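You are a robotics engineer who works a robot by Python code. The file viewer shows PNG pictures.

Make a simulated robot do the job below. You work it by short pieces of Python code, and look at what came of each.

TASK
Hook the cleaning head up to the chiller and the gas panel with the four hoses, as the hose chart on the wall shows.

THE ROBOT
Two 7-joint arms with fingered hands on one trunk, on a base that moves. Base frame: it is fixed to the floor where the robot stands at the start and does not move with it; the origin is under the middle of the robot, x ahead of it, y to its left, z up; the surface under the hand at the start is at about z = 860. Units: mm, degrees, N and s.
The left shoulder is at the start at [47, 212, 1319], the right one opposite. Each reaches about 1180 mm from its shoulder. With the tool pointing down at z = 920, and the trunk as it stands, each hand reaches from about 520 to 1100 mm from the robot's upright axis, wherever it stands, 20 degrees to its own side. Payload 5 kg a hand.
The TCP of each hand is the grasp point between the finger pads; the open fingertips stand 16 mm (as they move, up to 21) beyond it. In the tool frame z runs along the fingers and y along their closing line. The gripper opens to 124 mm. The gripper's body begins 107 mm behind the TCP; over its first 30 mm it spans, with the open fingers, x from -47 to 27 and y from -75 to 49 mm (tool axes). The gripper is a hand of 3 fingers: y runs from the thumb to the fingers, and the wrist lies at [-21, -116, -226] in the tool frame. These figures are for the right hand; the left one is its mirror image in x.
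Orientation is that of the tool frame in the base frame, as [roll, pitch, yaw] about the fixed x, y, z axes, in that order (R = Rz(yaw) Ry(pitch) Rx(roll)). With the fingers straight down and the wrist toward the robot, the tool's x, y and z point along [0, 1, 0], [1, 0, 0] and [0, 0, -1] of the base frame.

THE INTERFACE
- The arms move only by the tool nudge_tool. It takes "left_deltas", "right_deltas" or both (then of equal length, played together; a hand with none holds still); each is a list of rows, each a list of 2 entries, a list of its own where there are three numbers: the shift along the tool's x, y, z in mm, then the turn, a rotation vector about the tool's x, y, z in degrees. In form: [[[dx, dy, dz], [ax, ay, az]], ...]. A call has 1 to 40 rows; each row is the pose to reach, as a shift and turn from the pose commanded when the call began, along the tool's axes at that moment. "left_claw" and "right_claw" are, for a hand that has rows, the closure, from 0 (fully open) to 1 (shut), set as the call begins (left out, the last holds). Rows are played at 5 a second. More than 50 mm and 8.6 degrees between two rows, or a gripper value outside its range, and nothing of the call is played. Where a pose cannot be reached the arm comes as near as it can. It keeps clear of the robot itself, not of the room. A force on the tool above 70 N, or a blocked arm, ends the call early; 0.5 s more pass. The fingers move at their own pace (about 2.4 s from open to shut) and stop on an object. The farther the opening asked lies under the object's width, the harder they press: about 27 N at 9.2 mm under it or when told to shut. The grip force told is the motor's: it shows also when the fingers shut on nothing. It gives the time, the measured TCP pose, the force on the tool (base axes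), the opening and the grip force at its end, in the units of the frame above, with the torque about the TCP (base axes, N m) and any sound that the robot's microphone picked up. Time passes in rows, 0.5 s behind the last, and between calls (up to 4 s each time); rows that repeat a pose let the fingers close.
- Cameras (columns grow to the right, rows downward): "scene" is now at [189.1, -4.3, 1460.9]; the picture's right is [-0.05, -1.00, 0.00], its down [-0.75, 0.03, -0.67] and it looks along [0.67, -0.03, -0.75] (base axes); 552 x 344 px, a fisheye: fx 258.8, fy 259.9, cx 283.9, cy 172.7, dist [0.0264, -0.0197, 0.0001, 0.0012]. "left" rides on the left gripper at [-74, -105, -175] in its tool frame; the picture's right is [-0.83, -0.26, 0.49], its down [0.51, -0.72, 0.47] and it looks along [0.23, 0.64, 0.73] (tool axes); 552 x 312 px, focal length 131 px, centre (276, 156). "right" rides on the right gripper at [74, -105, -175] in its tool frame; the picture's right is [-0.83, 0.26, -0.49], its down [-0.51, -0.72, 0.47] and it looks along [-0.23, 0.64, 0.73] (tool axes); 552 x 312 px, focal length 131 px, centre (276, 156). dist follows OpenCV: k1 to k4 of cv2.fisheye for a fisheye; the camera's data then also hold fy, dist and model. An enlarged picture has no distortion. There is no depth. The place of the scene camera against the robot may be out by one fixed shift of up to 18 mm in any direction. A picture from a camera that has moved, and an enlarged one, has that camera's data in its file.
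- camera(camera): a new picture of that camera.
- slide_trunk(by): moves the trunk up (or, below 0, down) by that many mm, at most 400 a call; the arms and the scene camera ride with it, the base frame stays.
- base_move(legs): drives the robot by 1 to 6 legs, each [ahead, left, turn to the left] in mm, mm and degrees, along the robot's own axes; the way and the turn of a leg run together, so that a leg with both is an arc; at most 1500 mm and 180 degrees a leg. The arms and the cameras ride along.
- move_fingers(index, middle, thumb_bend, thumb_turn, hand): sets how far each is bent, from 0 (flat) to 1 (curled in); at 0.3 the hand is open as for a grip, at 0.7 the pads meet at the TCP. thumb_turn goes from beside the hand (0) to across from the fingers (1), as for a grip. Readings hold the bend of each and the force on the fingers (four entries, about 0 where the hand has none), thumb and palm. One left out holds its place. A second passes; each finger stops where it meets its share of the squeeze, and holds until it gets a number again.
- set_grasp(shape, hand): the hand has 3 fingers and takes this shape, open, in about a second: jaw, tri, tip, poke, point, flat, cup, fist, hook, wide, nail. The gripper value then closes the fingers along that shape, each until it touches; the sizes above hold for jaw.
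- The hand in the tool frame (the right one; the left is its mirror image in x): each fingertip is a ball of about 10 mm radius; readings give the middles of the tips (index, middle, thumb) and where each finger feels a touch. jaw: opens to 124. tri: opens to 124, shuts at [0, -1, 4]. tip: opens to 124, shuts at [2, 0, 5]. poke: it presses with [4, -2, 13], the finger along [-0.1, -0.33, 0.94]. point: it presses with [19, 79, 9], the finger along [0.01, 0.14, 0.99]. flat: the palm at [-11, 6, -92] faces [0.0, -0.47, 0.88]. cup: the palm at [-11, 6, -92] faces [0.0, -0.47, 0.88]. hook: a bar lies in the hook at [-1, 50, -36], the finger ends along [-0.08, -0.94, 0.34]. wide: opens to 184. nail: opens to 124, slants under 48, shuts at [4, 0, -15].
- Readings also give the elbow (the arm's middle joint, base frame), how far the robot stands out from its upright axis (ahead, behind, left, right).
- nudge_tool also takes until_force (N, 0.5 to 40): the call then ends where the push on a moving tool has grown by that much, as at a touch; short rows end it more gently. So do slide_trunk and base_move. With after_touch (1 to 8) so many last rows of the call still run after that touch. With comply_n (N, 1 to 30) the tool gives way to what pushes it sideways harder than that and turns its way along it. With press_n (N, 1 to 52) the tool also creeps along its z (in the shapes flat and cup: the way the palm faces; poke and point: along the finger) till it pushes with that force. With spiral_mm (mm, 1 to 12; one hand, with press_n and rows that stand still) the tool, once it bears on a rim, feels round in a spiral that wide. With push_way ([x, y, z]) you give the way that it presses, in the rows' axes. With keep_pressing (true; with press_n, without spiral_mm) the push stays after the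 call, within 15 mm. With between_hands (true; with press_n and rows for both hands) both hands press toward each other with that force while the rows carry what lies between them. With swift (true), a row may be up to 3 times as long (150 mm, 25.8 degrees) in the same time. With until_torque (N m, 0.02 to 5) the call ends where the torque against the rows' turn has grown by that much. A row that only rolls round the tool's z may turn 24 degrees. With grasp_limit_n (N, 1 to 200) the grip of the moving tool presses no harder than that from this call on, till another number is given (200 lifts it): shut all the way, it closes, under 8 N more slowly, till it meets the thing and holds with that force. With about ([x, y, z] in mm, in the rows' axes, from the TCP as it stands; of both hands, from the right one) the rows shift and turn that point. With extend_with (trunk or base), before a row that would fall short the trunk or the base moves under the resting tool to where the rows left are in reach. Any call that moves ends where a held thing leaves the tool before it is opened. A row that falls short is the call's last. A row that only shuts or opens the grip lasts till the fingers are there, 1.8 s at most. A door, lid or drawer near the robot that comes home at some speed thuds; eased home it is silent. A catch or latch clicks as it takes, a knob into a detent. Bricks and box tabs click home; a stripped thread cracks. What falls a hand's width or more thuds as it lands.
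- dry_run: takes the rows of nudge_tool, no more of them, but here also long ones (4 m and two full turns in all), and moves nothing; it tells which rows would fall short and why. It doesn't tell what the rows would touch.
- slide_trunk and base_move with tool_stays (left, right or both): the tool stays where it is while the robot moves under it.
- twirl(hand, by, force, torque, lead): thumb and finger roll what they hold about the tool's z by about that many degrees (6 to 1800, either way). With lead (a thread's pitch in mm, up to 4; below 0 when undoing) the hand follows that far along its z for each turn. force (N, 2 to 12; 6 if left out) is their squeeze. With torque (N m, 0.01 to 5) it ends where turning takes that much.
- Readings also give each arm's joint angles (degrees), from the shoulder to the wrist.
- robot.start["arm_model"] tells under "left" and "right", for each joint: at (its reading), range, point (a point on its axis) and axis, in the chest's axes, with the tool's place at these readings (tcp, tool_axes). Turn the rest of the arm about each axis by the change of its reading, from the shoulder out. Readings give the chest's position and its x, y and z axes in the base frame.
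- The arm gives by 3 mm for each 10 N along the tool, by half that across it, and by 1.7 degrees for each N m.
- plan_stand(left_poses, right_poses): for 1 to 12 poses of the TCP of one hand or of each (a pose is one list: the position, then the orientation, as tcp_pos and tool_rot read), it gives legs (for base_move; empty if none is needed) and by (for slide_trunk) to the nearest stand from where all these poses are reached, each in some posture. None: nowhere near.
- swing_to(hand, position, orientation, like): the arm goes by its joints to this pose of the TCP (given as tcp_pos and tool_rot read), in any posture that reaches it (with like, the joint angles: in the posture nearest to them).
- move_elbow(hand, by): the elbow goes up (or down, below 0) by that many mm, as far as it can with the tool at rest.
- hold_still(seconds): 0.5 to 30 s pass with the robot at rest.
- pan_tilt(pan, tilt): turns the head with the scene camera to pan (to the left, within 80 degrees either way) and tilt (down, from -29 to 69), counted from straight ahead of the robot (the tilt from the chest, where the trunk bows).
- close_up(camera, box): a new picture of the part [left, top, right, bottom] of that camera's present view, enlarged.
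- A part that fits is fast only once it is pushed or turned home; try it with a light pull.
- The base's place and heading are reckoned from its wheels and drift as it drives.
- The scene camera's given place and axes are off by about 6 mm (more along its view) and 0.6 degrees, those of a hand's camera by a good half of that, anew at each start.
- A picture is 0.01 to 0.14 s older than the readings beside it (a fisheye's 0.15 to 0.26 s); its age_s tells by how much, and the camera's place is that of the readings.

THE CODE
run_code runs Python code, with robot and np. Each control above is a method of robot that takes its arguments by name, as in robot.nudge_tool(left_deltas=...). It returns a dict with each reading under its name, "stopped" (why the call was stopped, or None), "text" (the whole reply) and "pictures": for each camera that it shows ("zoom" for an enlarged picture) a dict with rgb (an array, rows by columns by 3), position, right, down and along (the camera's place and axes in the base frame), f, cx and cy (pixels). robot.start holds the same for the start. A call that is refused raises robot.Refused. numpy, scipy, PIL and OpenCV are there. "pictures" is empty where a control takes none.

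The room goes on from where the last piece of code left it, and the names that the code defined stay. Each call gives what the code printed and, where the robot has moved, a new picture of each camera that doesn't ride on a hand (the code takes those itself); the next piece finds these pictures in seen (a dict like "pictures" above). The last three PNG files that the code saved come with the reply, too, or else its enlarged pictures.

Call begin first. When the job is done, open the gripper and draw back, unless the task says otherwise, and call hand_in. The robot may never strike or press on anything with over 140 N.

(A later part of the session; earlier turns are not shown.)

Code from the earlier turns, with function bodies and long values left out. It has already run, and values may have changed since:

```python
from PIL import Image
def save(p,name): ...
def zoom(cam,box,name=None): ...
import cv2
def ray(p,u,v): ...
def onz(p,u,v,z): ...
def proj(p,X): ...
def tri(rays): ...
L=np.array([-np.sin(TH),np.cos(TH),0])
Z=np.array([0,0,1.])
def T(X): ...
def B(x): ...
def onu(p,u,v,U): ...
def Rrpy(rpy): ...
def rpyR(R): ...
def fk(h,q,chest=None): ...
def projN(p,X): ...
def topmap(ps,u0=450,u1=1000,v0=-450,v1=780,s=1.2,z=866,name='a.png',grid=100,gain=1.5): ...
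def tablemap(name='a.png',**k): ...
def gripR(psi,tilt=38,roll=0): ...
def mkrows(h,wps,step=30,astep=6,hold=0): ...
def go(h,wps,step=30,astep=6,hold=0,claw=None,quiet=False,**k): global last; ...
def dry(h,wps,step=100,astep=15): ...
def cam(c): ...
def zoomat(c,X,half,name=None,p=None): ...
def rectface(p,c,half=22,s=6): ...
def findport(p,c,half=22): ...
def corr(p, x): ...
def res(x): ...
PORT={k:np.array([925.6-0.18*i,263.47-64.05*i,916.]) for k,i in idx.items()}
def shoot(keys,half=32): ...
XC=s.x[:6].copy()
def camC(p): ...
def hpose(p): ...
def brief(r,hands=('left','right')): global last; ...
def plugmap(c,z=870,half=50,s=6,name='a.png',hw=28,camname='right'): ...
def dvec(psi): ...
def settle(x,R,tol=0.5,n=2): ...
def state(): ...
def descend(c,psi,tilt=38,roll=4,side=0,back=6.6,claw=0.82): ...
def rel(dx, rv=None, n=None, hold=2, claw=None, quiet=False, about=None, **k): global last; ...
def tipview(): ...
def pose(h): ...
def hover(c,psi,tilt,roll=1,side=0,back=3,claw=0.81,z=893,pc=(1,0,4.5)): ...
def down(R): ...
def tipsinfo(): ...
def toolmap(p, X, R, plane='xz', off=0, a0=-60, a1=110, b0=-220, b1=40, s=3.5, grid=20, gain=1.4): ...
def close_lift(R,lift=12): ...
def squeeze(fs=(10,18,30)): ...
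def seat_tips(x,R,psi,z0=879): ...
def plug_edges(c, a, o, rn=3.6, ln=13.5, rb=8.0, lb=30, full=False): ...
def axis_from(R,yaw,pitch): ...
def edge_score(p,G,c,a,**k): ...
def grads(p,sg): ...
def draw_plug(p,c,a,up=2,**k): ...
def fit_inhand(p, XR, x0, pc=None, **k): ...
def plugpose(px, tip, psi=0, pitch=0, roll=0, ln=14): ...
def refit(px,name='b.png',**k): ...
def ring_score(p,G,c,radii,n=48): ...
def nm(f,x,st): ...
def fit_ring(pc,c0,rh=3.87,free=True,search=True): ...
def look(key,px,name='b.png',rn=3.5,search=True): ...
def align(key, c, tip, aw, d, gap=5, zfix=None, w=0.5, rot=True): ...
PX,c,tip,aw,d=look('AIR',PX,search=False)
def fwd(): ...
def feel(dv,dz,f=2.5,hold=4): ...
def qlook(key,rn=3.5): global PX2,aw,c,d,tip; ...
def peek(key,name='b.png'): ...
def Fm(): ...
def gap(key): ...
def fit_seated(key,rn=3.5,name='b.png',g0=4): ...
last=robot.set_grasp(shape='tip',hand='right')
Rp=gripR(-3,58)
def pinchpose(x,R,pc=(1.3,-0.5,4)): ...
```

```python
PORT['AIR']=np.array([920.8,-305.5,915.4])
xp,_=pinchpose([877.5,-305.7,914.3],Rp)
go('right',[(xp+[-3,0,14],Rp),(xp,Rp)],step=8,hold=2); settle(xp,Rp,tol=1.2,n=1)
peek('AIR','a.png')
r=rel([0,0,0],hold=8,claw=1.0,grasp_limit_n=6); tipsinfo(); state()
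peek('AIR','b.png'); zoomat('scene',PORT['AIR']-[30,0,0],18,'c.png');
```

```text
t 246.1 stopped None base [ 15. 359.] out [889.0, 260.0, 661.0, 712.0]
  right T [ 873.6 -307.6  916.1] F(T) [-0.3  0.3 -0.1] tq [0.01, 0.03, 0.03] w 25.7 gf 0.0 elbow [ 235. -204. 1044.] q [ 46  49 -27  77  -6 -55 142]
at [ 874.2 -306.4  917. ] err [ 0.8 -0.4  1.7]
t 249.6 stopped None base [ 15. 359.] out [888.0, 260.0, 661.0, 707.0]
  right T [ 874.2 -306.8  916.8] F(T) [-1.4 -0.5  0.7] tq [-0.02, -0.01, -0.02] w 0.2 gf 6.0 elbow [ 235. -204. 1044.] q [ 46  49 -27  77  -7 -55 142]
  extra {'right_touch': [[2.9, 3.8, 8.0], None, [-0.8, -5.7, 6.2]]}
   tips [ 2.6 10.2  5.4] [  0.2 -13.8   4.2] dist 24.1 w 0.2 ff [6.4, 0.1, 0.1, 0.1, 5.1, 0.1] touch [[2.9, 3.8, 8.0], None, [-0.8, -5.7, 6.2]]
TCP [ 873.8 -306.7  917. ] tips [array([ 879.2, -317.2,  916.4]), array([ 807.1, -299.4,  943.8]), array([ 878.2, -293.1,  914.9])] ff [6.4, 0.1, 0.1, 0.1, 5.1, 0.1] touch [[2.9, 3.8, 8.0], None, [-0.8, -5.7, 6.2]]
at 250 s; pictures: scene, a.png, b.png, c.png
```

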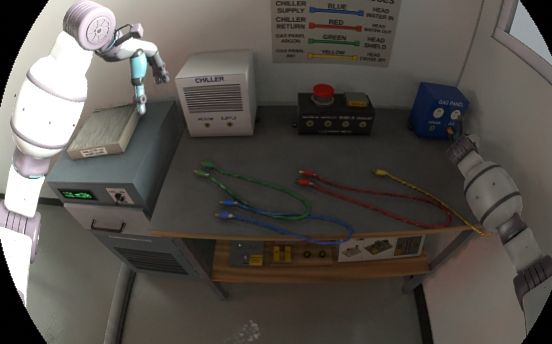

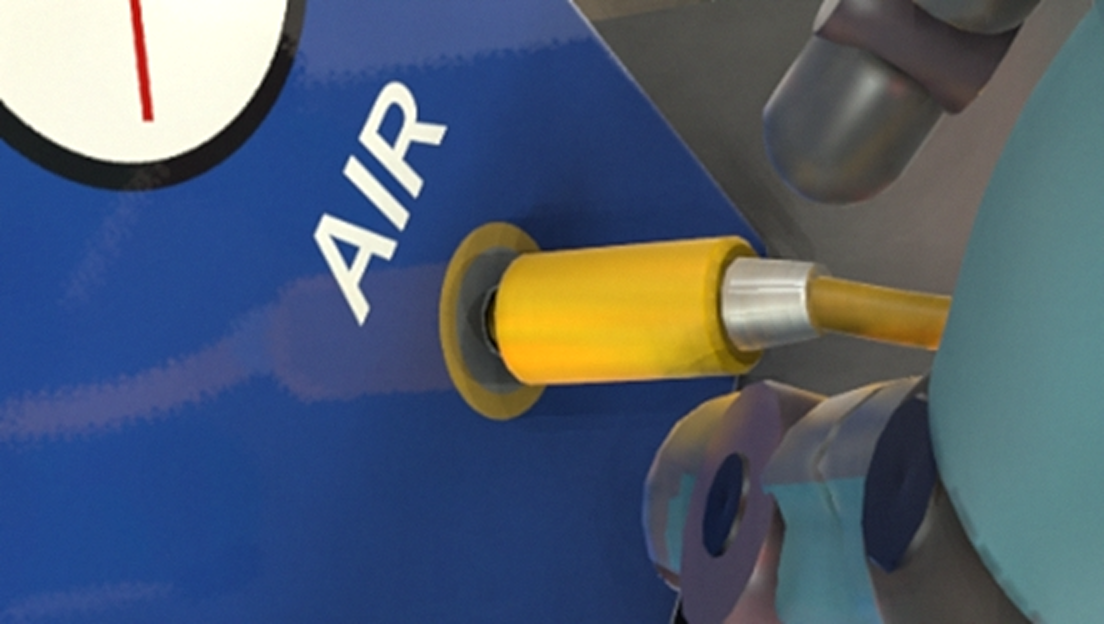

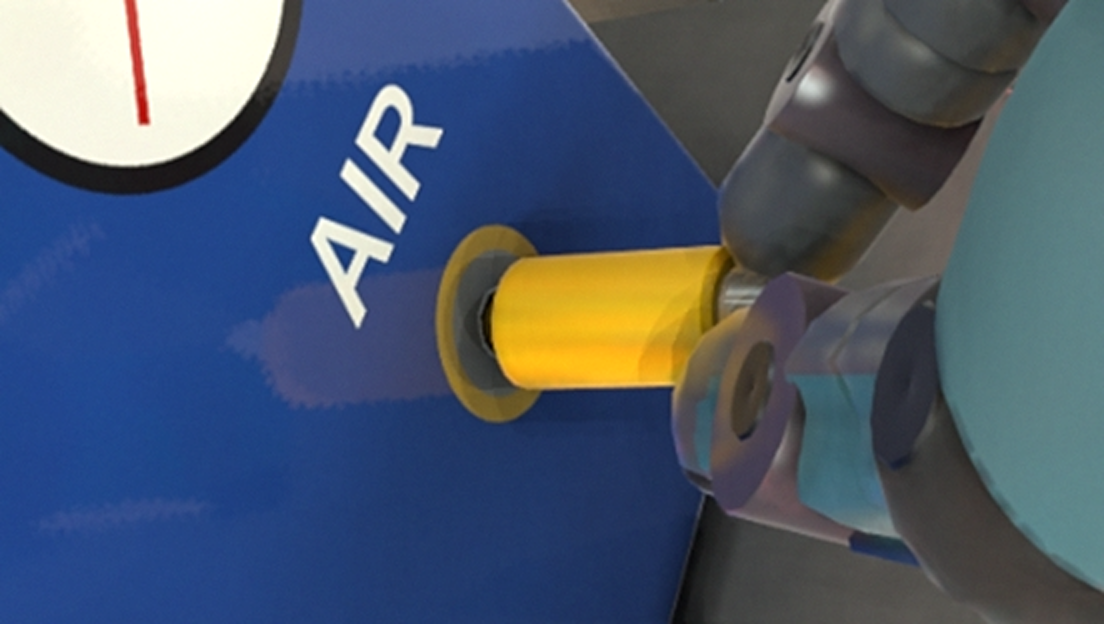

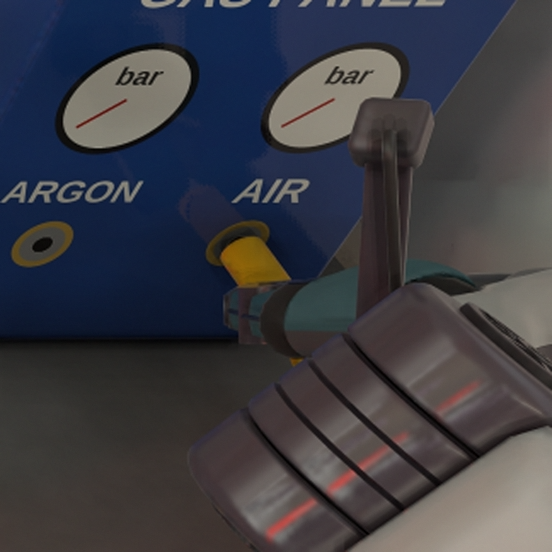

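```python
def extras(r): return {k:v for k,v in r.items() if k not in robot.start and 'force' not in k and 'joints' not in k and 'touch' not in k}
rel([0,0,-0.7],hold=4,claw=1.0,grasp_limit_n=200,quiet=True); tipsinfo()
for f in (12,20,27):
    feel(0,0,f,hold=7); tipsinfo(); fit_seated('AIR')
    if extras(last): break
```

```text
tips [ 2.6 10.2  5.4] [  1.1 -12.6   3.3] dist 22.9 w 0.2 ff [24.6, 0.0, 0.0, 0.0, 19.5, 0.0] touch [[2.6, 4.5, 7.0], None, [-0.4, -4.7, 4.2]]
feel (0, 0) TCP [ 874.2 -305.8  916.7] F [-10.3  -1.1   1.9] gf 26.9 {}
   tips [ 2.6 10.2  5.4] [ -0.2 -12.3   3.6] dist 22.7 w 0.2 ff [26.9, 0.0, 0.1, 0.1, 20.7, 0.1] touch [[1.7, 4.0, 6.6], None, [0.2, -4.8, 4.8]]
AIR port [ 919.  -303.7  917. ] gap,yaw,pitch [ 5.2 -2.1  0.5] 4.48
feel (0, 0) TCP [ 874.8 -306.4  916.6] F [-17.8  -1.2   2.2] gf 26.3 {}
   tips [ 2.6 10.2  5.4] [ -0.7 -12.    3.3] dist 22.5 w 0.2 ff [29.7, 0.0, 0.1, 0.0, 21.9, 0.0] touch [[1.9, 3.8, 8.6], None, [-0.5, -5.6, 5.2]]
AIR port [ 919.3 -305.   916.3] gap,yaw,pitch [ 4.8 -0.6  1.6] 4.04
feel (0, 0) TCP [ 875.6 -307.7  917.6] F [-25.1  -1.    2.7] gf 5.1 {}
   tips [ 2.6 10.2  5.4] [ -3.3 -12.5   3.5] dist 23.5 w 0.2 ff [20.4, 0.0, 0.1, 0.1, 8.3, 0.0] touch [[4.2, 4.7, 9.4], None, [-1.5, -5.0, 6.3]]
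AIR port [ 919.5 -305.9  916.4] gap,yaw,pitch [ 4.7 -0.3  1.1] 4.19
at 257 s; pictures: scene, b.png
```

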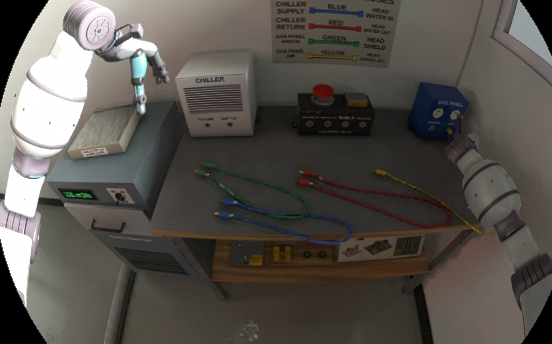

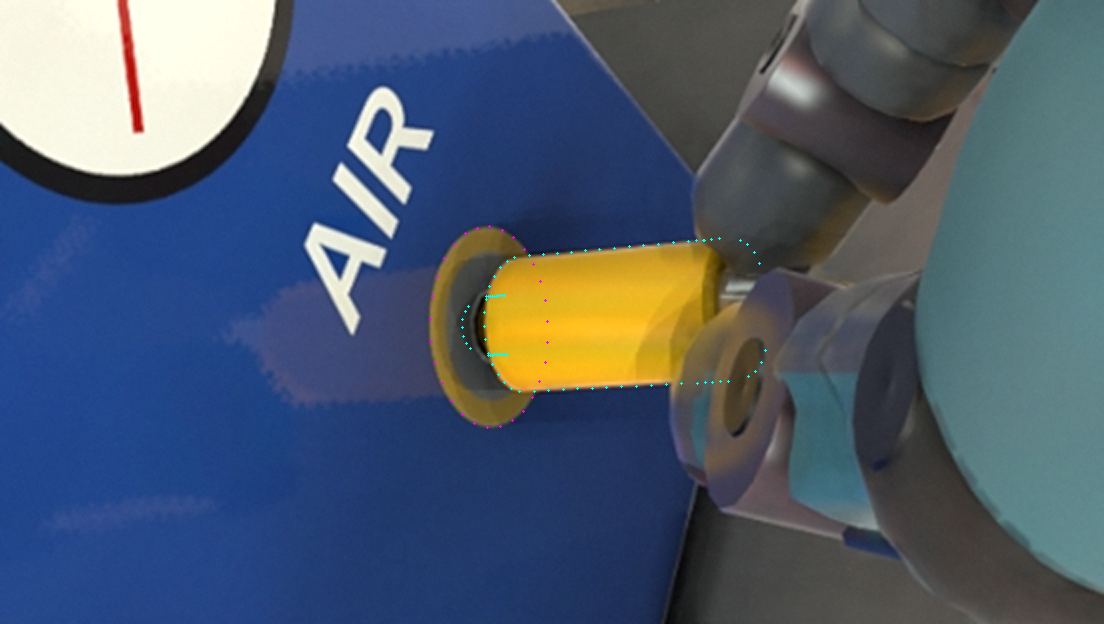

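```python
rel([-4,0,0.5],hold=3,quiet=True); brief(last,('right',)); tipsinfo()
for st in [(0,1.2),(0,1.2),(-1.5,0),(0,-2.4),(3,0),(0,2.4),(-1.5,-1)]:
    feel(*st,15,hold=4); print('    tq',T(last['right_wrist_torque'])); fit_seated('AIR')
    if extras(last) or last['stopped']: break
tipsinfo()
```

```text
t 258.0 stopped None base [ 15. 359.] out [890.0, 260.0, 661.0, 707.0]
  right T [ 874.8 -306.7  917.8] F(T) [-18.3  -2.8   2.9] tq [0.02, 0.03, -0.18] w 0.2 gf 4.7 elbow [ 241. -201. 1046.] q [ 47  48 -27  76  -6 -56 141]
  extra {'right_touch': [[4.1, 4.7, 9.4], None, [-1.9, -5.4, 5.2]]}
   tips [ 2.6 10.2  5.4] [ -3.3 -12.5   3.5] dist 23.5 w 0.2 ff [17.4, 0.0, 0.0, 0.0, 6.9, 0.1] touch [[4.1, 4.7, 9.4], None, [-1.9, -5.4, 5.2]]
feel (0, 1.2) TCP [ 875.7 -307.8  918.6] F [-15.2  -1.6   1.6] gf 5.2 {}
    tq [-0.    0.04 -0.13]
AIR port [ 919.4 -305.3  917.6] gap,yaw,pitch [ 4.6 -0.9  0.1] 4.2
feel (0, 1.2) TCP [ 876.3 -307.6  918.6] F [-14.9  -2.    1.1] gf 4.9 {}
    tq [ 0.01  0.07 -0.12]
AIR port [ 920.8 -305.6  916.7] gap,yaw,pitch [ 4.6 -0.9 -0.1] 4.08
feel (-1.5, 0) TCP [ 876.4 -308.   918.8] F [-15.1  -0.6   1. ] gf 5.3 {}
    tq [ 0.01  0.   -0.09]
AIR port [ 920.6 -305.5  916.9] gap,yaw,pitch [ 4.5 -0.4  0. ] 4.16
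feel (0, -2.4) TCP [ 876.4 -308.2  917.5] F [-15.1  -0.2   3.7] gf 4.8 {}
    tq [-0.03  0.01 -0.13]
AIR port [ 920.1 -306.2  915.9] gap,yaw,pitch [ 4.4 -0.1  0.5] 4.09
feel (3, 0) TCP [ 876.4 -306.6  918.9] F [-14.5  -4.1   3.7] gf 5.1 {}
    tq [-0.03 -0.01 -0.14]
AIR port [ 919.5 -305.   917.6] gap,yaw,pitch [ 4.3 -1.9  0.4] 4.02
feel (0, 2.4) TCP [ 878.4 -305.6  918.6] F [-13.7  -3.3   1.6] gf 5.3 {}
    tq [-0.02  0.03 -0.14]
AIR port [ 920.3 -304.6  917. ] gap,yaw,pitch [ 2.5 -2.8 -0.1] 4.09
feel (-1.5, -1) TCP [ 879.  -306.5  917.7] F [-13.9  -2.2   2.4] gf 5.4 {'heard': 'snap'}
    tq [ 0.01 -0.01 -0.12]
AIR port [ 920.6 -304.6  916. ] gap,yaw,pitch [ 1.9 -2.   0.6] 4.03
   tips [ 2.6 10.2  5.4] [ -1.9 -13.5   3.5] dist 24.2 w 0.3 ff [15.2, 0.0, 0.0, 0.1, 6.5, 0.0] touch [[4.1, 4.7, 11.2], None, [-1.9, -5.7, 5.7]]
at 268 s; pictures: scene, b.png
```

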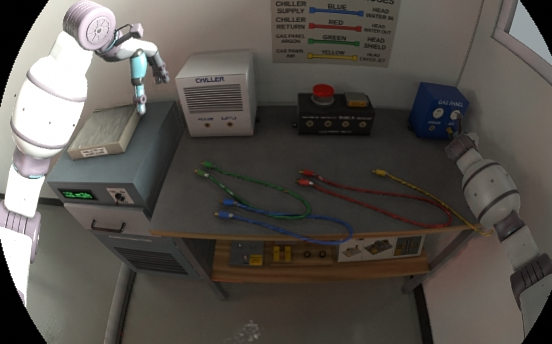

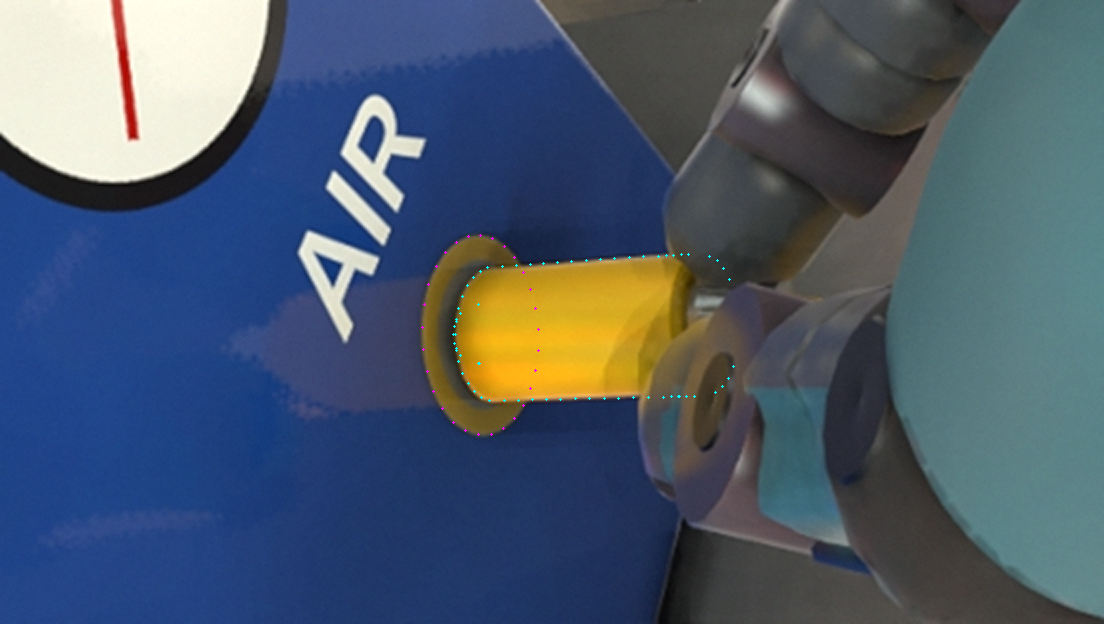

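```python
for st in [(-1,1.2),(1.2,0.8),(-0.5,-1)]:
    feel(*st,16,hold=4); fit_seated('AIR')
tipsinfo()
```

```text
feel (-1, 1.2) TCP [ 880.3 -307.6  919.3] F [-15.2  -1.7   1.4] gf 5.0 {}
AIR port [ 920.6 -304.9  916.4] gap,yaw,pitch [ 1.5 -2.  -3.3] 3.56
feel (1.2, 0.8) TCP [ 880.7 -306.9  920.5] F [-15.8  -1.9   1.6] gf 5.3 {}
AIR port [ 921.3 -305.6  917.7] gap,yaw,pitch [ 1.3 -2.9 -4.3] 3.75
feel (-0.5, -1) TCP [ 880.8 -307.   920.2] F [-16.   -1.7   2.8] gf 5.3 {}
AIR port [ 921.3 -305.6  917.6] gap,yaw,pitch [ 1.2 -3.  -3.8] 3.53
   tips [ 2.6 10.2  5.4] [ -1.9 -13.5   3.5] dist 24.2 w 0.3 ff [15.7, 0.0, 0.1, 0.0, 7.6, 0.0] touch [[4.3, 5.1, 10.0], None, [-2.2, -5.3, 5.1]]
at 272 s; pictures: scene, b.png
```

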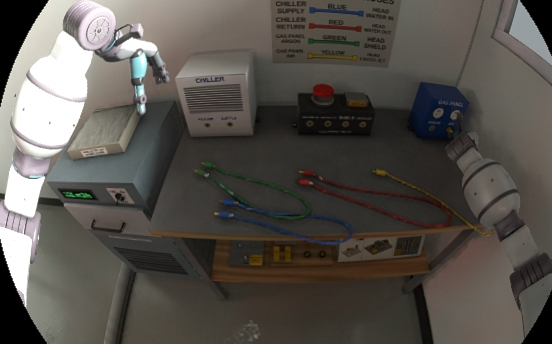

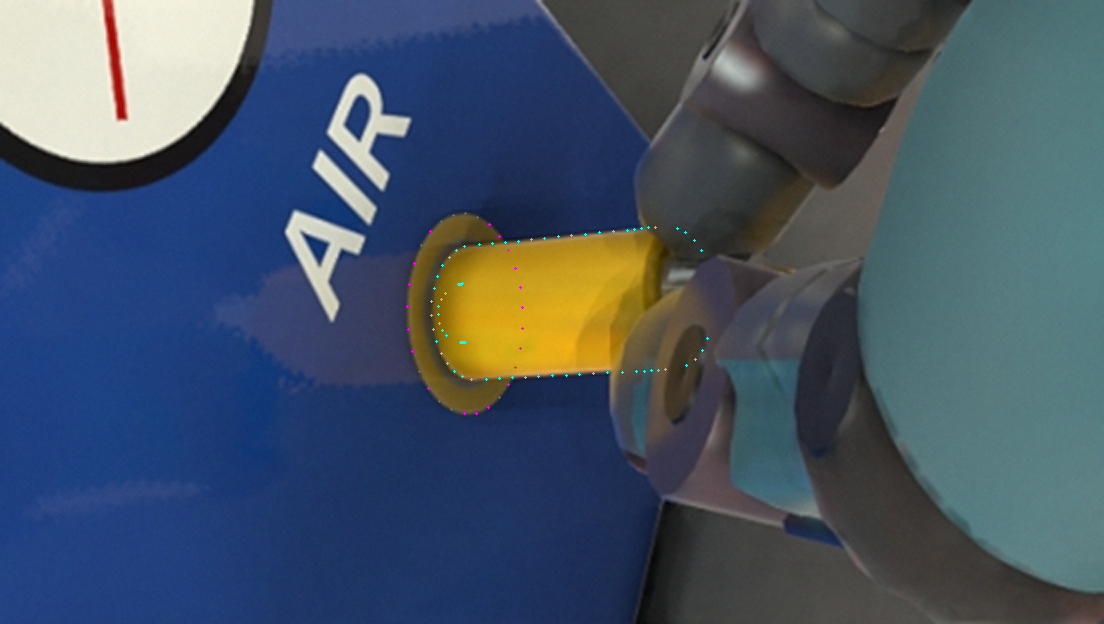

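```python
for st in [(-1.5,0),(0,-1),(0.5,1)]:
    feel(*st,19,hold=4); fit_seated('AIR')
def unload():
    for i in range(6):
        F=Fm()
        if abs(F[0])<1.5 and i>0: break
        r=rel([np.clip(F[0]*0.3,-4,4),np.clip(F[1]*0.2,-1,1),np.clip(F[2]*0.2,-1,1)],hold=3,quiet=True)
    print('unloaded',Fm().round(1))
unload()
rel([0,0,0],hold=6,claw=0.77,quiet=True)
rel([-8,0,14],hold=0,quiet=True)
go('right',[pinchpose([870,-306,945],gripR(-3,25))],hold=2)
fit_seated('AIR')
```

```text
feel (-1.5, 0) TCP [ 880.7 -307.7  919.7] F [-18.7   0.4   3.2] gf 5.0 {}
AIR port [ 920.  -304.6  916.8] gap,yaw,pitch [ 1.4 -3.2 -4.6] 3.72
feel (0, -1) TCP [ 880.7 -307.7  919.7] F [-18.9   0.4   3. ] gf 4.9 {}
AIR port [ 919.9 -304.5  916.8] gap,yaw,pitch [ 1.4 -3.  -4.7] 3.56
feel (0.5, 1) TCP [ 880.7 -307.7  919.7] F [-18.8   0.4   3. ] gf 4.6 {}
AIR port [ 919.9 -304.4  916.9] gap,yaw,pitch [ 1.4 -3.2 -5. ] 3.64
unloaded [-1.  -1.6  0.7]
t 283.8 stopped None base [ 15. 359.] out [878.0, 260.0, 661.0, 715.0]
  right T [ 869.1 -307.   948.5] F(T) [-0.4  0.  -0.1] tq [-0.01, 0.02, 0.03] w 30.1 gf 0.1 elbow [ 318. -191. 1098.] q [ 64  47 -32  70  14 -81 106]
AIR port [ 921.1 -304.9  917.6] gap,yaw,pitch [-0.   1.2  3.9] 4.0
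at 284 s; pictures: scene, b.png
```

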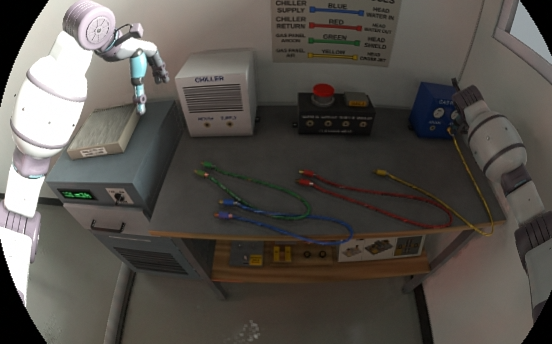

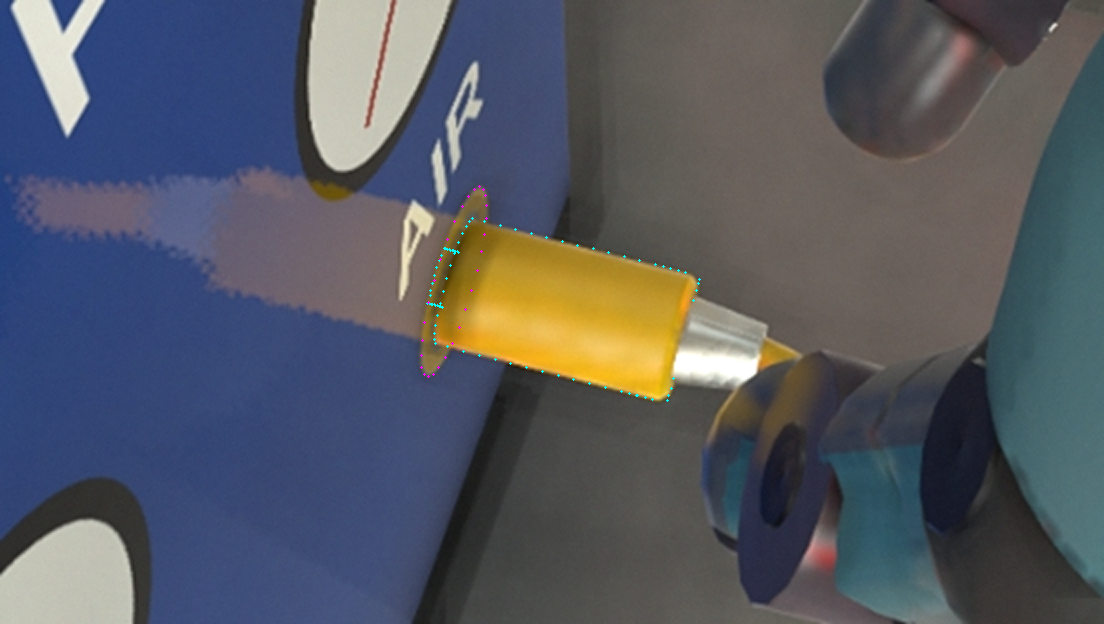

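```python
rel([-30,10,30],hold=0,quiet=True)
go('right',[([800,-150,970],gripR(30,22))],hold=0,quiet=True)
last=robot.set_grasp(shape='nail',hand='right')
go('right',[([745,-15,905],gripR(78,22))],hold=8,claw=0.78,grasp_limit_n=200)
m1,zz1=plugmap([735,37],z=868,name='a.png')
```

```text
t 291.0 stopped None base [ 15. 359.] out [811.0, 260.0, 661.0, 715.0]
  right T [744.5 -17.3 903.3] F(T) [-0.1  0.2  0.1] tq [-0.01, -0.01, -0.03] w 28.2 gf 0.1 elbow [ 202. -268. 1120.] q [ 49  62 -38 101  54 -49  51]
at 291 s; pictures: scene, a.png
```

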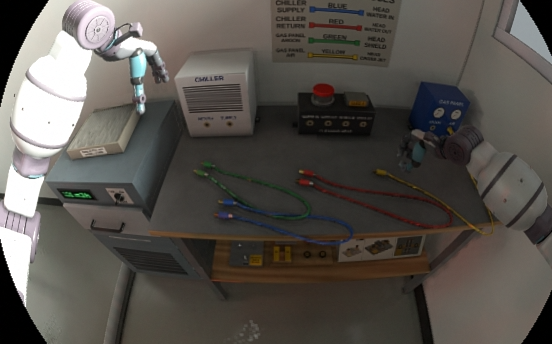

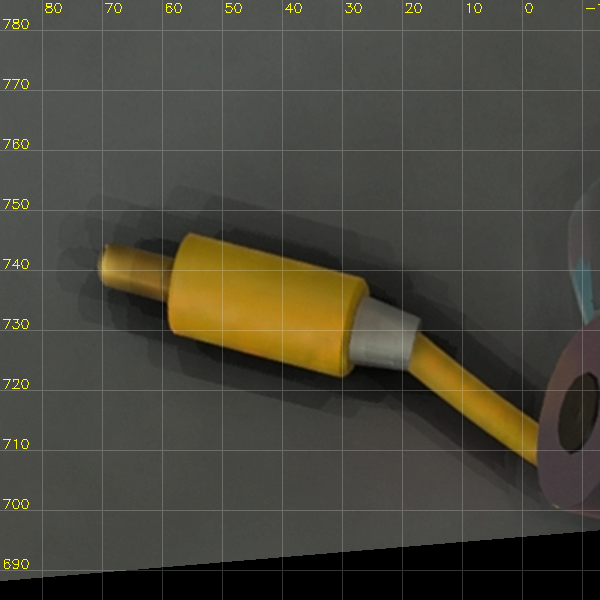

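```python
def fit_table(zz,c,psi,rn=3.5,z=868):
    x=np.array([c[0],c[1],psi],float)
    for sg in(4,1.5):
        G=grads(zz,sg)
        f=lambda x:-edge_score(zz,G,B(np.array([x[0],x[1],z])+15*dvec(x[2])),B(dvec(x[2])),rn=rn,ln=14,full=True)
        x=nm(f,x,[1.5,1.5,4])
    print('on table',x.round(1),round(-f(x),2)); return x,draw_plug(zz,B(np.array([x[0],x[1],z])+15*dvec(x[2])),B(dvec(x[2])),rn=rn,ln=14,full=True)
def pick(c,psi,tilt=16,back=6,rn=3.5,claw=0.78,name='b.png'):
    global PX
    x,R=hover(c,psi-3,tilt,roll=1.0,back=back,claw=claw,z=875,pc=(4,-0.5,-15.5))
    seat_tips(x,R,psi,861)
    rel([0,0,0],hold=8,claw=1.0,grasp_limit_n=5,press_n=3,push_way=down(R),quiet=True); tipsinfo()
    ok=squeeze((12,30))
    r=rel([0,0,14],n=2,hold=4,quiet=True); print(r['right_gripper_force'],end=''); tipsinfo()
    a=axis_from(np.eye(3),-3,tilt)
    PX=np.r_[np.array([3.5,-1,-12])+a*(15+back),-3,tilt]
    PX=refit(PX,name,ln=14,rn=rn)
xt,im=fit_table(zz1,[734.3,42.3],75)
pick(xt[:2],xt[2])
```

```text
on table [733.9  41.8  75.2] 5.33
at [732.9  36.6 873.7] err [ 0.5  0.1 -1.3]
  seat [730.5  38.5 854.6] [1.2, 0.1, 0.1, 0.1, 3.1, 0.1] [[-1.9, 17.3, -5.6], None, [-2.8, -16.8, -5.8]]
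   tips [  5.7  13.2 -14.9] [  2.9 -19.2 -17.9] dist 32.7 w 10.7 ff [4.1, 0.0, 0.0, 0.1, 6.2, 0.0] touch [[5.1, 4.9, -13.5], None, [0.9, -9.5, -12.7]]
12 12.2   tips [  7.5  11.9 -15.2] [  2.9 -17.9 -17.6] dist 30.2 w 9.3 ff [9.9, 0.0, 0.1, 0.0, 12.7, 0.1] touch [[6.1, 5.3, -14.4], None, [2.0, -9.8, -12.8]]
30 27.5   tips [  5.6  11.5 -15.8] [  2.  -16.6 -17.1] dist 28.4 w 6.7 ff [26.6, 0.1, 0.0, 0.1, 28.0, 0.1] touch [[5.5, 5.3, -14.3], None, [2.4, -9.6, -13.4]]
11.8   tips [  6.5  12.2 -14.1] [  4.  -16.5 -16.7] dist 28.9 w 6.6 ff [10.9, 0.0, 0.1, 0.0, 10.0, 0.0] touch [[5.2, 6.0, -13.0], None, [2.7, -10.8, -14.3]]
in hand [23.6 -2.8 -4.1 -2.8 18.6] 4.73
at 301 s; pictures: scene, b.png
```

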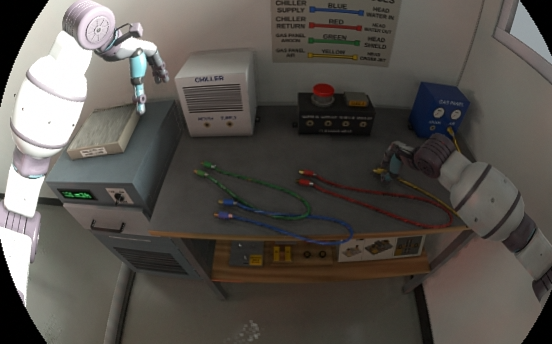

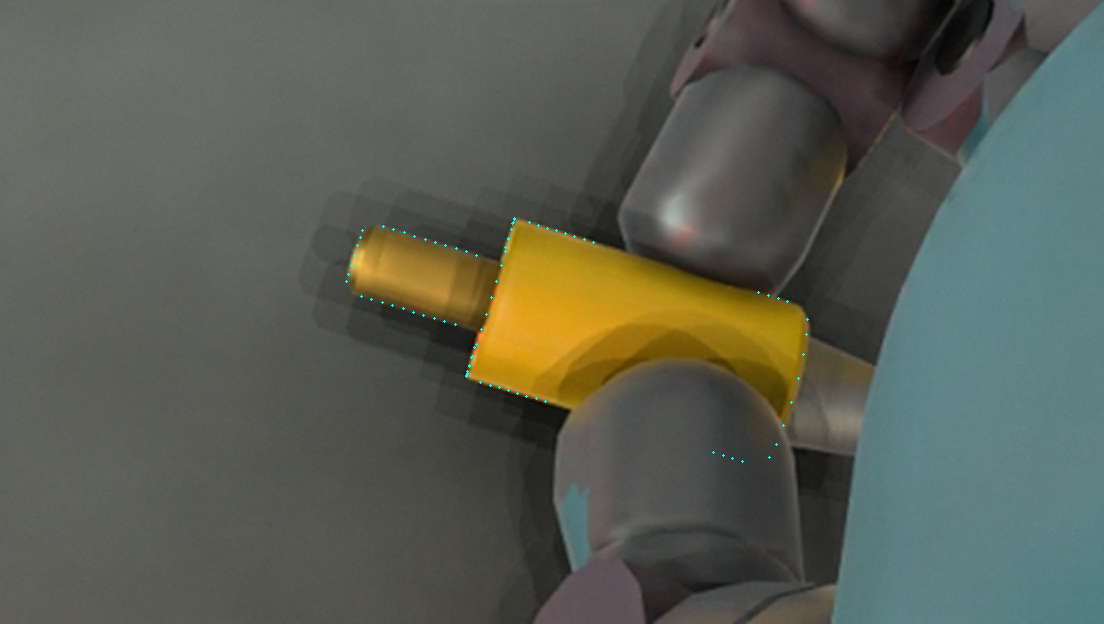

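```python
r=go('right',[plugpose(PX,[760,75,915],70),plugpose(PX,[840,85,925],35),plugpose(PX,[885,70,918],0),plugpose(PX,[898,70,916],0)],step=15,astep=4,hold=3)
tipsinfo()
PX,c,tip,aw,d=look('CJ',PX)
```

```text
t 306.5 stopped None base [ 15. 359.] out [885.0, 260.0, 661.0, 469.0]
  right T [864.5  68.2 906. ] F(T) [ 0.5 -0.2 -0.2] tq [-0.01, 0.01, 0.02] w 6.7 gf 12.3 elbow [ 397.  -20. 1026.] q [  64   22  -40   80    1 -108  118]
  extra {'right_touch': [[5.2, 4.7, -12.3], None, [4.0, -10.0, -13.0]]}
   tips [  6.5  12.2 -14.1] [  4.1 -17.  -15.6] dist 29.3 w 6.7 ff [10.9, 0.0, 0.1, 0.1, 10.8, 0.0] touch [[5.2, 4.7, -12.3], None, [4.0, -10.0, -13.0]]
in hand [22.3 -2.2 -2.1 -3.8 18.7] 4.49 | port [922.9  70.3 914.2] tip [898.9  70.3 914.1] port-tip [24.1  0.1  0.1] psi,pitch [ 1.  -0.2] view [ 0.17 -0.48 -0.86]
at 306 s; pictures: scene, b.png
```

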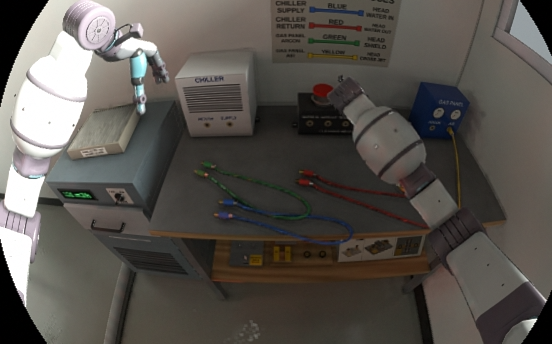

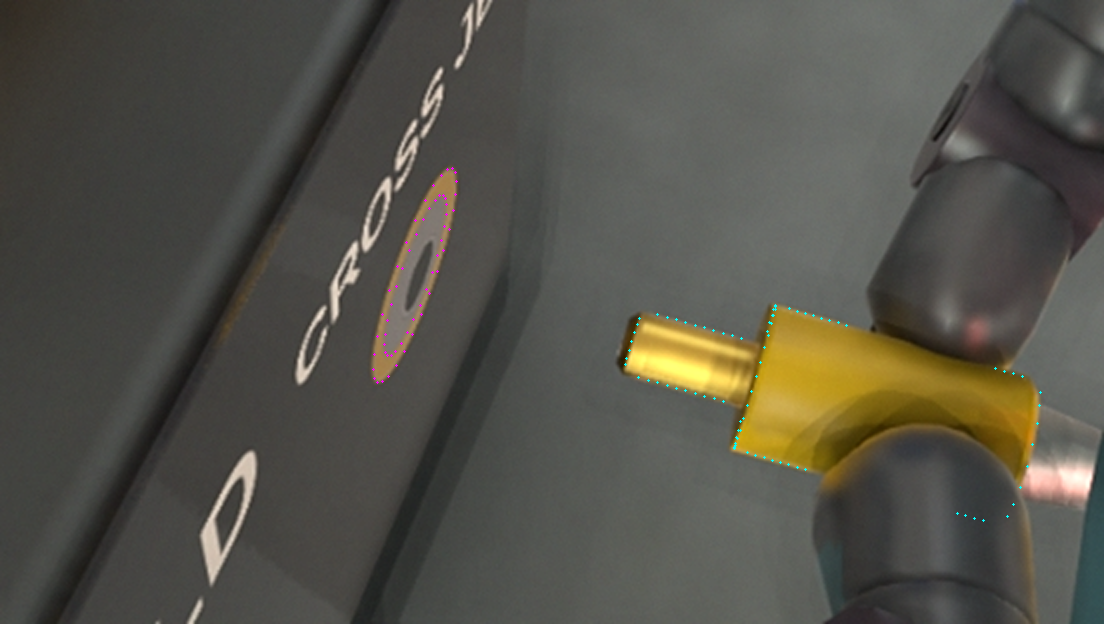

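```python
def approach(key,rn=3.5):
    global PX,c,tip,aw,d
    PORT[key]=c.copy()
    align(key,c,tip,aw,d,6)
    PX,c,tip,aw,d=look(key,PX,search=False,rn=rn)
    e=c-tip; rel([e[0]-3.5,e[1],e[2]],hold=2,quiet=True)
    PX,c,tip,aw,d=look(key,PX,search=False,rn=rn)
    e=c-tip; pv=np.array([0,d[2],-d[1]]);pv/=np.linalg.norm(pv); al=np.array([0,d[1],d[2]]);al/=np.linalg.norm(al)
    s_=pv*(e@pv)+0.5*al*(e@al)
    if np.linalg.norm(s_)>0.3: rel(s_,hold=1,quiet=True)
    r=rel([9,0,0],n=9,hold=0,until_force=2.5,quiet=True)
    return qlook(key,rn)
e=approach('CJ'); brief(last,('right',))
```

```text
shift [18.1  0.1  0.1] turn [ 0.  -0.2 -1. ]
in hand [22.1 -1.8 -1.6 -3.5 18.6] 4.49 | port [929.3  21.3 834.5] tip [917.5  68.6 914.7] port-tip [ 11.8 -47.3 -80.2] psi,pitch [-0.4 -0.2] view [ 0.07 -0.48 -0.87]
in hand [23.2 -3.9 -5.9 -0.4 22.5] 5.52 | port [923.3  69.8 914.2] tip [921.7  35.6 864.1] port-tip [ 1.6 34.2 50.1] psi,pitch [-2.8 -3.1] view [ 0.1  -0.44 -0.89]
STOPPED stopped in row 2 (right hand): the force on the tool changed by as much as was asked; the commanded pose now lies on the row's line, as far along as the tool got
in hand [21.6 -3.8 -4.8 -1.9 26.5] 5.35 | port [927.8  34.4 856.8] tip [922.6  42.2 864.3] port-tip [ 5.2 -7.8 -7.5] psi,pitch [-2.2 -7.5] view [ 0.07 -0.48 -0.87]
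t 311.2 stopped stopped in row 2 (right hand): the force on the tool changed by as much as was asked; the commanded pose now lies on the row's line, as far along as the tool got base [ 13. 360.] out [911.0, 260.0, 661.0, 461.0]
  right T [889.9  40.7 855.1] F(T) [-3.4 -0.5  0.5] tq [0.0, 0.0, 0.0] w 7.9 gf 26.8 elbow [ 396.  -13. 1022.] q [  64   22  -40   71    0 -101  119]
  extra {'right_touch': [[4.4, 4.8, -13.4], None, [3.0, -9.8, -14.6]], 'stopped in row 2 (right hand)': "the force on the tool changed by as much as was asked; the commanded pose now lies on the row's line, as far along as the tool got"}
at 311 s; pictures: scene, b.png
```

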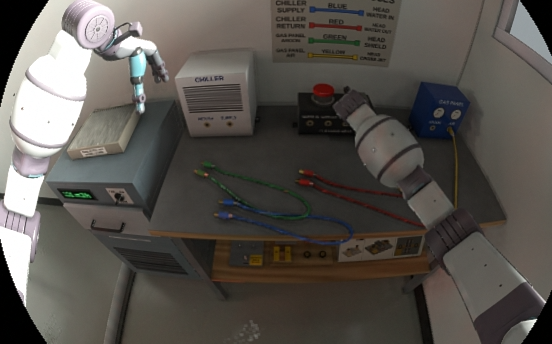

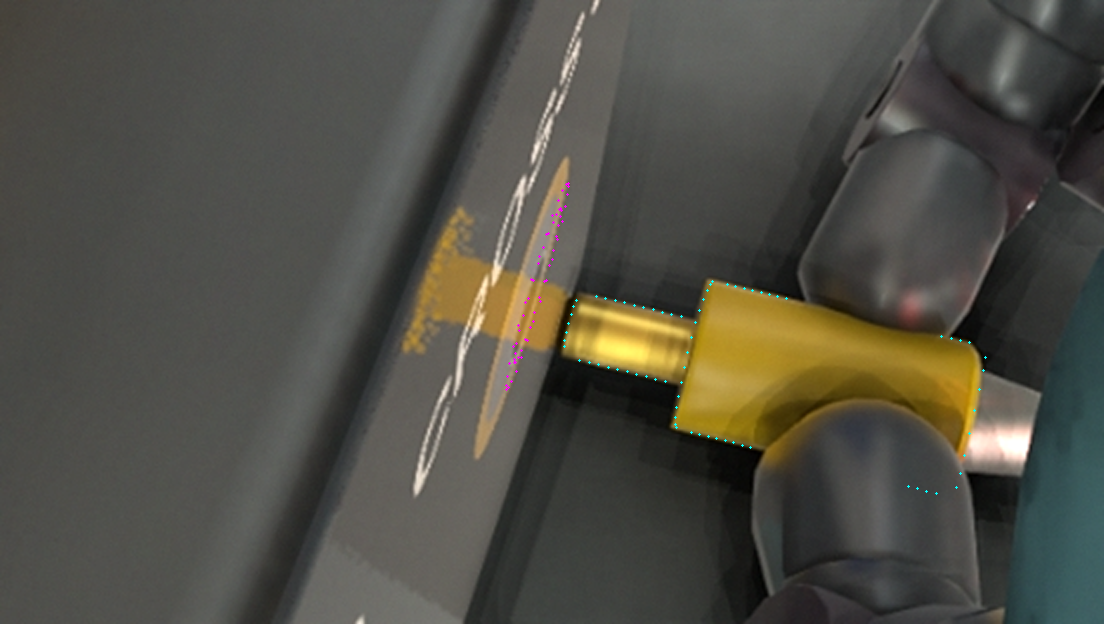

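```python
rel([-15,0,3],hold=1,quiet=True)
PORT['CJ']=np.array([923.0,70.2,914.3])
PX=np.array([22.5,-3,-4.5,-2,21.])
go('right',[plugpose(PX,[895,60,900],0),plugpose(PX,[893,70,915],0)],step=10,astep=3,hold=3,until_force=8)
tipsinfo()
def fit_ring(pc,c0,rh=3.87,free=True,search=True,sd=4.0):
    c=np.array(c0,float)
    if search:
        cc,px,rad,rms,im=findport(pc,c,20)
        if np.linalg.norm(cc-c)<12: c=cc
    o=T(pc['position']); d=(c-o)/np.linalg.norm(c-o); e1=np.cross(d,[1,0,0]);e1/=np.linalg.norm(e1); e2=np.cross(d,e1)
    def C(x): return c+x[0]*e1+x[1]*e2+x[2]*d
    G=grads(pc,2); rad=[(12,1),(9,.7),(rh,.4)]
    x=np.array(max([(a,b,0) for a in np.arange(-3,3.1,.75) for b in np.arange(-3,3.1,.5)],key=lambda x:ring_score(pc,G,C(x),rad)),float)
    for sg in (2,1.2):
        G=grads(pc,sg)
        x=nm(lambda x:-ring_score(pc,G,C(x),rad)+0.05*(x[2]/sd)**2,x,[.3,.3,2])
    return C(x),d
PX,c,tip,aw,d=look('CJ',PX,search=False)
```

```text
t 315.4 stopped None base [ 13. 360.] out [870.0, 260.0, 661.0, 477.0]
  right T [861.   68.2 902.2] F(T) [-0.1  0.3 -0.1] tq [0.01, -0.02, 0.04] w 8.0 gf 12.7 elbow [ 385.  -26. 1016.] q [  63   24  -40   82    0 -107  119]
  extra {'right_touch': [[4.2, 4.7, -13.9], None, [3.3, -10.2, -14.5]]}
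   tips [  6.1  10.5 -14.8] [  2.5 -17.8 -16.4] dist 28.6 w 8.0 ff [11.5, 0.0, 0.1, 0.0, 10.8, 0.0] touch [[4.2, 4.7, -13.9], None, [3.3, -10.2, -14.5]]
in hand [22.2 -3.1 -3.1 -2.4 23.2] 4.5 | port [922.8  70.7 915.4] tip [893.7  71.9 911.9] port-tip [29.  -1.2  3.5] psi,pitch [ 0.4 -2.1] view [ 0.24 -0.49 -0.84]
at 315 s; pictures: scene, b.png
```

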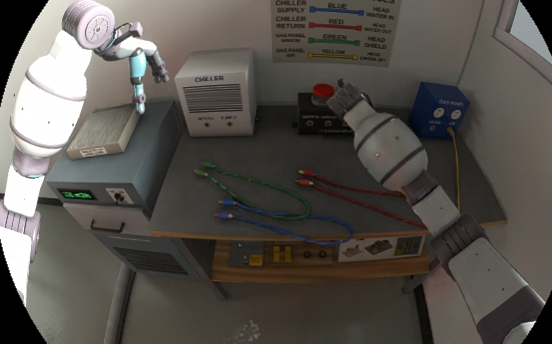

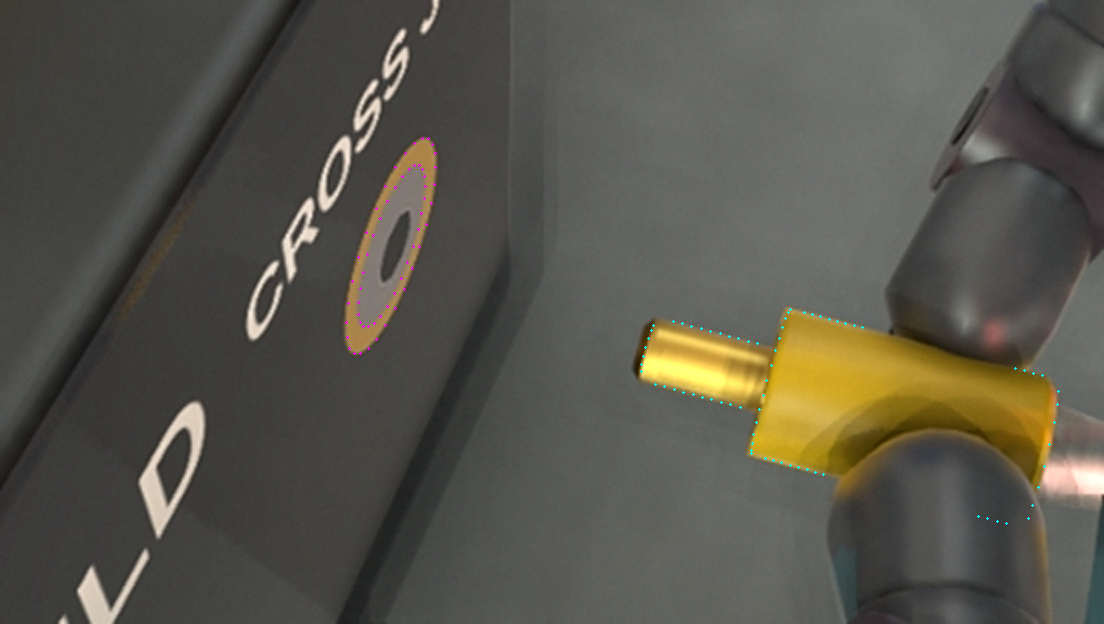

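```python
def clampv(v,m):
    n=np.linalg.norm(v); return v if n<=m else v*m/n
def split(e,d):
    pv=np.array([0,d[2],-d[1]]);pv/=np.linalg.norm(pv); al=np.array([0,d[1],d[2]]);al/=np.linalg.norm(al); return pv,al,e@pv,e@al
def approach(key,rn=3.5):
    global PX,c,tip,aw,d
    assert np.linalg.norm(c-PORT[key])<8 and np.linalg.norm((c-tip)[1:])<12 and 8<(c-tip)[0]<45 and aw[0]>0.98
    PORT[key]=c.copy()
    X,R=pose('right'); rv=np.degrees(np.cross(aw,[1,0,0])); dx=c-tip-[8,0,0]
    r=rel(dx,rv=rv,n=max(2,int(np.linalg.norm(dx)/5)),hold=2,quiet=True,about=R.T@(B(tip)-X),until_force=5)
    for i in range(2):
        PX,c,tip,aw,d=look(key,PX,search=False,rn=rn)
        e=c-tip; assert np.linalg.norm(e[1:])<6 and 1<e[0]<13, e
        pv,al,ep,ea=split(e,d)
        s_=pv*np.clip(ep,-2.5,2.5)+al*np.clip(ea*(0.7 if i==0 else 0.4),-2,2)
        rel(s_+[(e[0]-4) if i==0 else 0,0,0],hold=2,quiet=True,until_force=4)
    r=rel([9,0,0],n=9,hold=0,until_force=2.5,quiet=True)
    return qlook(key,rn)
PORT['CJ']=np.array([923.0,70.4,914.8])
e=approach('CJ'); brief(last,('right',))
```

```text
in hand [22.1 -3.1 -2.9 -2.8 22.8] 4.73 | port [923.1  68.7 915.5] tip [914.   69.6 914. ] port-tip [ 9.2 -0.9  1.5] psi,pitch [0.3 0.3] view [ 0.17 -0.49 -0.86]
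in hand [21.9 -2.7 -2.3 -3.  22.4] 4.46 | port [923.9  69.  915.2] tip [918.6  68.8 915. ] port-tip [5.3 0.2 0.2] psi,pitch [0.7 0.8] view [ 0.15 -0.49 -0.86]
STOPPED stopped in row 8 (right hand): the force on the tool changed by as much as was asked; the commanded pose now lies on the row's line, as far along as the tool got
in hand [21.9 -2.7 -2.8 -2.4 22.5] 4.38 | port [924.1  69.5 915.3] tip [923.5  68.3 916.5] port-tip [ 0.5  1.2 -1.2] psi,pitch [0.2 0.8] view [ 0.13 -0.48 -0.87]
t 320.6 stopped stopped in row 8 (right hand): the force on the tool changed by as much as was asked; the commanded pose now lies on the row's line, as far along as the tool got base [ 13. 360.] out [894.0, 260.0, 661.0, 464.0]
  right T [890.3  66.6 903.6] F(T) [-3.4 -0.2 -0.5] tq [0.0, -0.03, 0.02] w 7.9 gf 16.3 elbow [ 397.  -12. 1025.] q [  64   22  -39   78   -2 -104  119]
  extra {'right_touch': [[5.0, 5.1, -14.2], None, [4.2, -10.6, -14.1]], 'stopped in row 8 (right hand)': "the force on the tool changed by as much as was asked; the commanded pose now lies on the row's line, as far along as the tool got"}
at 321 s; pictures: scene, b.png
```

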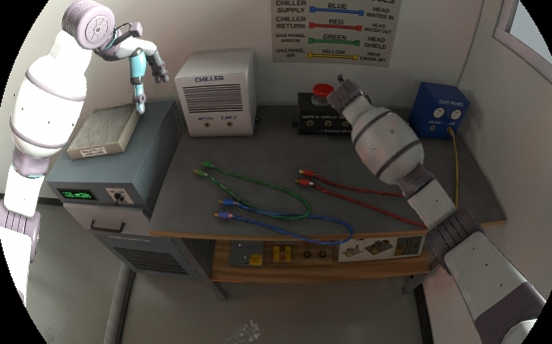

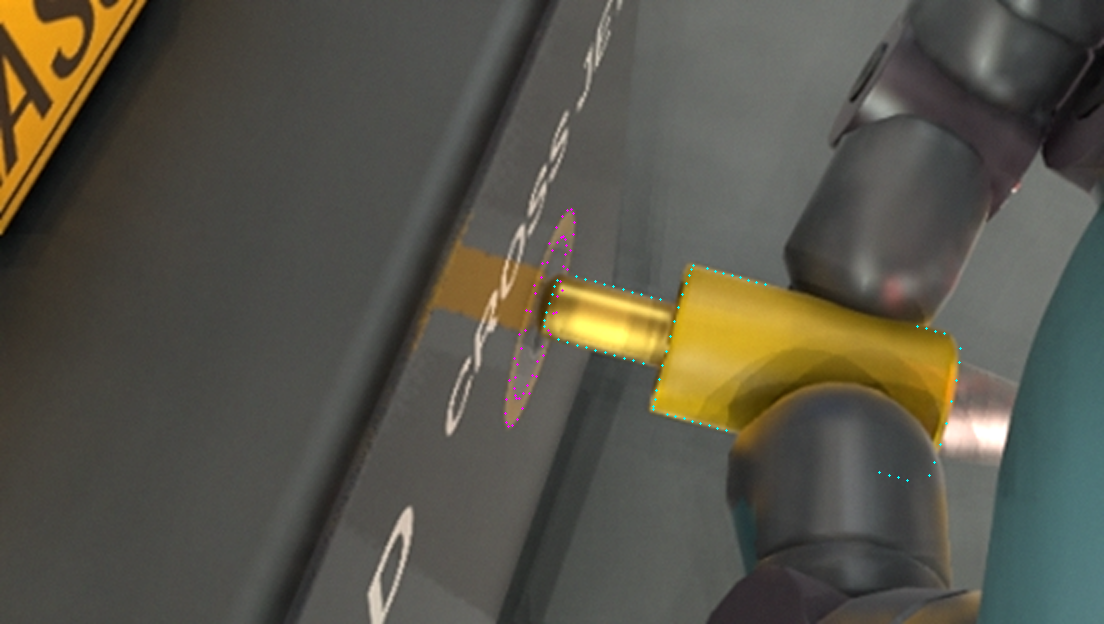

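```python
def seek(key,rn=3.5,n=5):
    e=c-tip
    for i in range(n):
        if e[0]<-1.2: print('entered'); return True
        assert np.linalg.norm(e[1:])<6
        pv,al,ep,ea=split(e,d)
        s_=pv*np.clip(ep,-1.8,1.8)+al*np.clip(ea*0.8,-1.3,1.3)
        feel(round(s_[1],2),round(s_[2],2),2.5,hold=5); e=qlook(key,rn)
    return e[0]<-1.2
seek('CJ',n=4)
```

```text
feel (np.float64(1.27), np.float64(-1.12)) TCP [890.   66.9 902.3] F [-2.1  0.1 -0.3] gf 24.0 {}
in hand [22.  -1.5 -2.   1.6 23.7] 4.33 | port [923.6  69.1 914.1] tip [923.5  66.3 912.4] port-tip [0.1 2.7 1.7] psi,pitch [-3.5 -0.5] view [ 0.13 -0.49 -0.86]
feel (np.float64(1.99), np.float64(0.37)) TCP [890.2  68.8 903.1] F [-2.3 -0.7 -0.8] gf 12.4 {}
in hand [22.3 -0.7 -2.1  4.2 21.2] 4.1 | port [923.9  70.3 914.2] tip [923.7  68.1 913.5] port-tip [0.3 2.2 0.6] psi,pitch [-6.   1.9] view [ 0.13 -0.5  -0.86]
feel (np.float64(2.02), np.float64(0.32)) TCP [891.9  70.7 903.3] F [-2.3 -2.1 -1.5] gf 27.2 {}
in hand [22.3 -1.  -2.1  0.2 17.7] 4.12 | port [924.4  69.1 914.3] tip [925.2  70.  915.4] port-tip [-0.8 -0.9 -1.2] psi,pitch [-2.5  5.5] view [ 0.12 -0.5  -0.86]
feel (np.float64(-0.76), np.float64(-0.9)) TCP [892.1  69.5 901.7] F [-1.9 -1.9 -1. ] gf 18.2 {}
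in hand [21.9 -0.9 -2.4  1.5 17.1] 4.03 | port [924.6  67.7 913.6] tip [926.2  67.8 913.7] port-tip [-1.6 -0.1 -0. ] psi,pitch [-3.6  6.2] view [ 0.11 -0.5  -0.86]
at 329 s; pictures: scene, b.png
```

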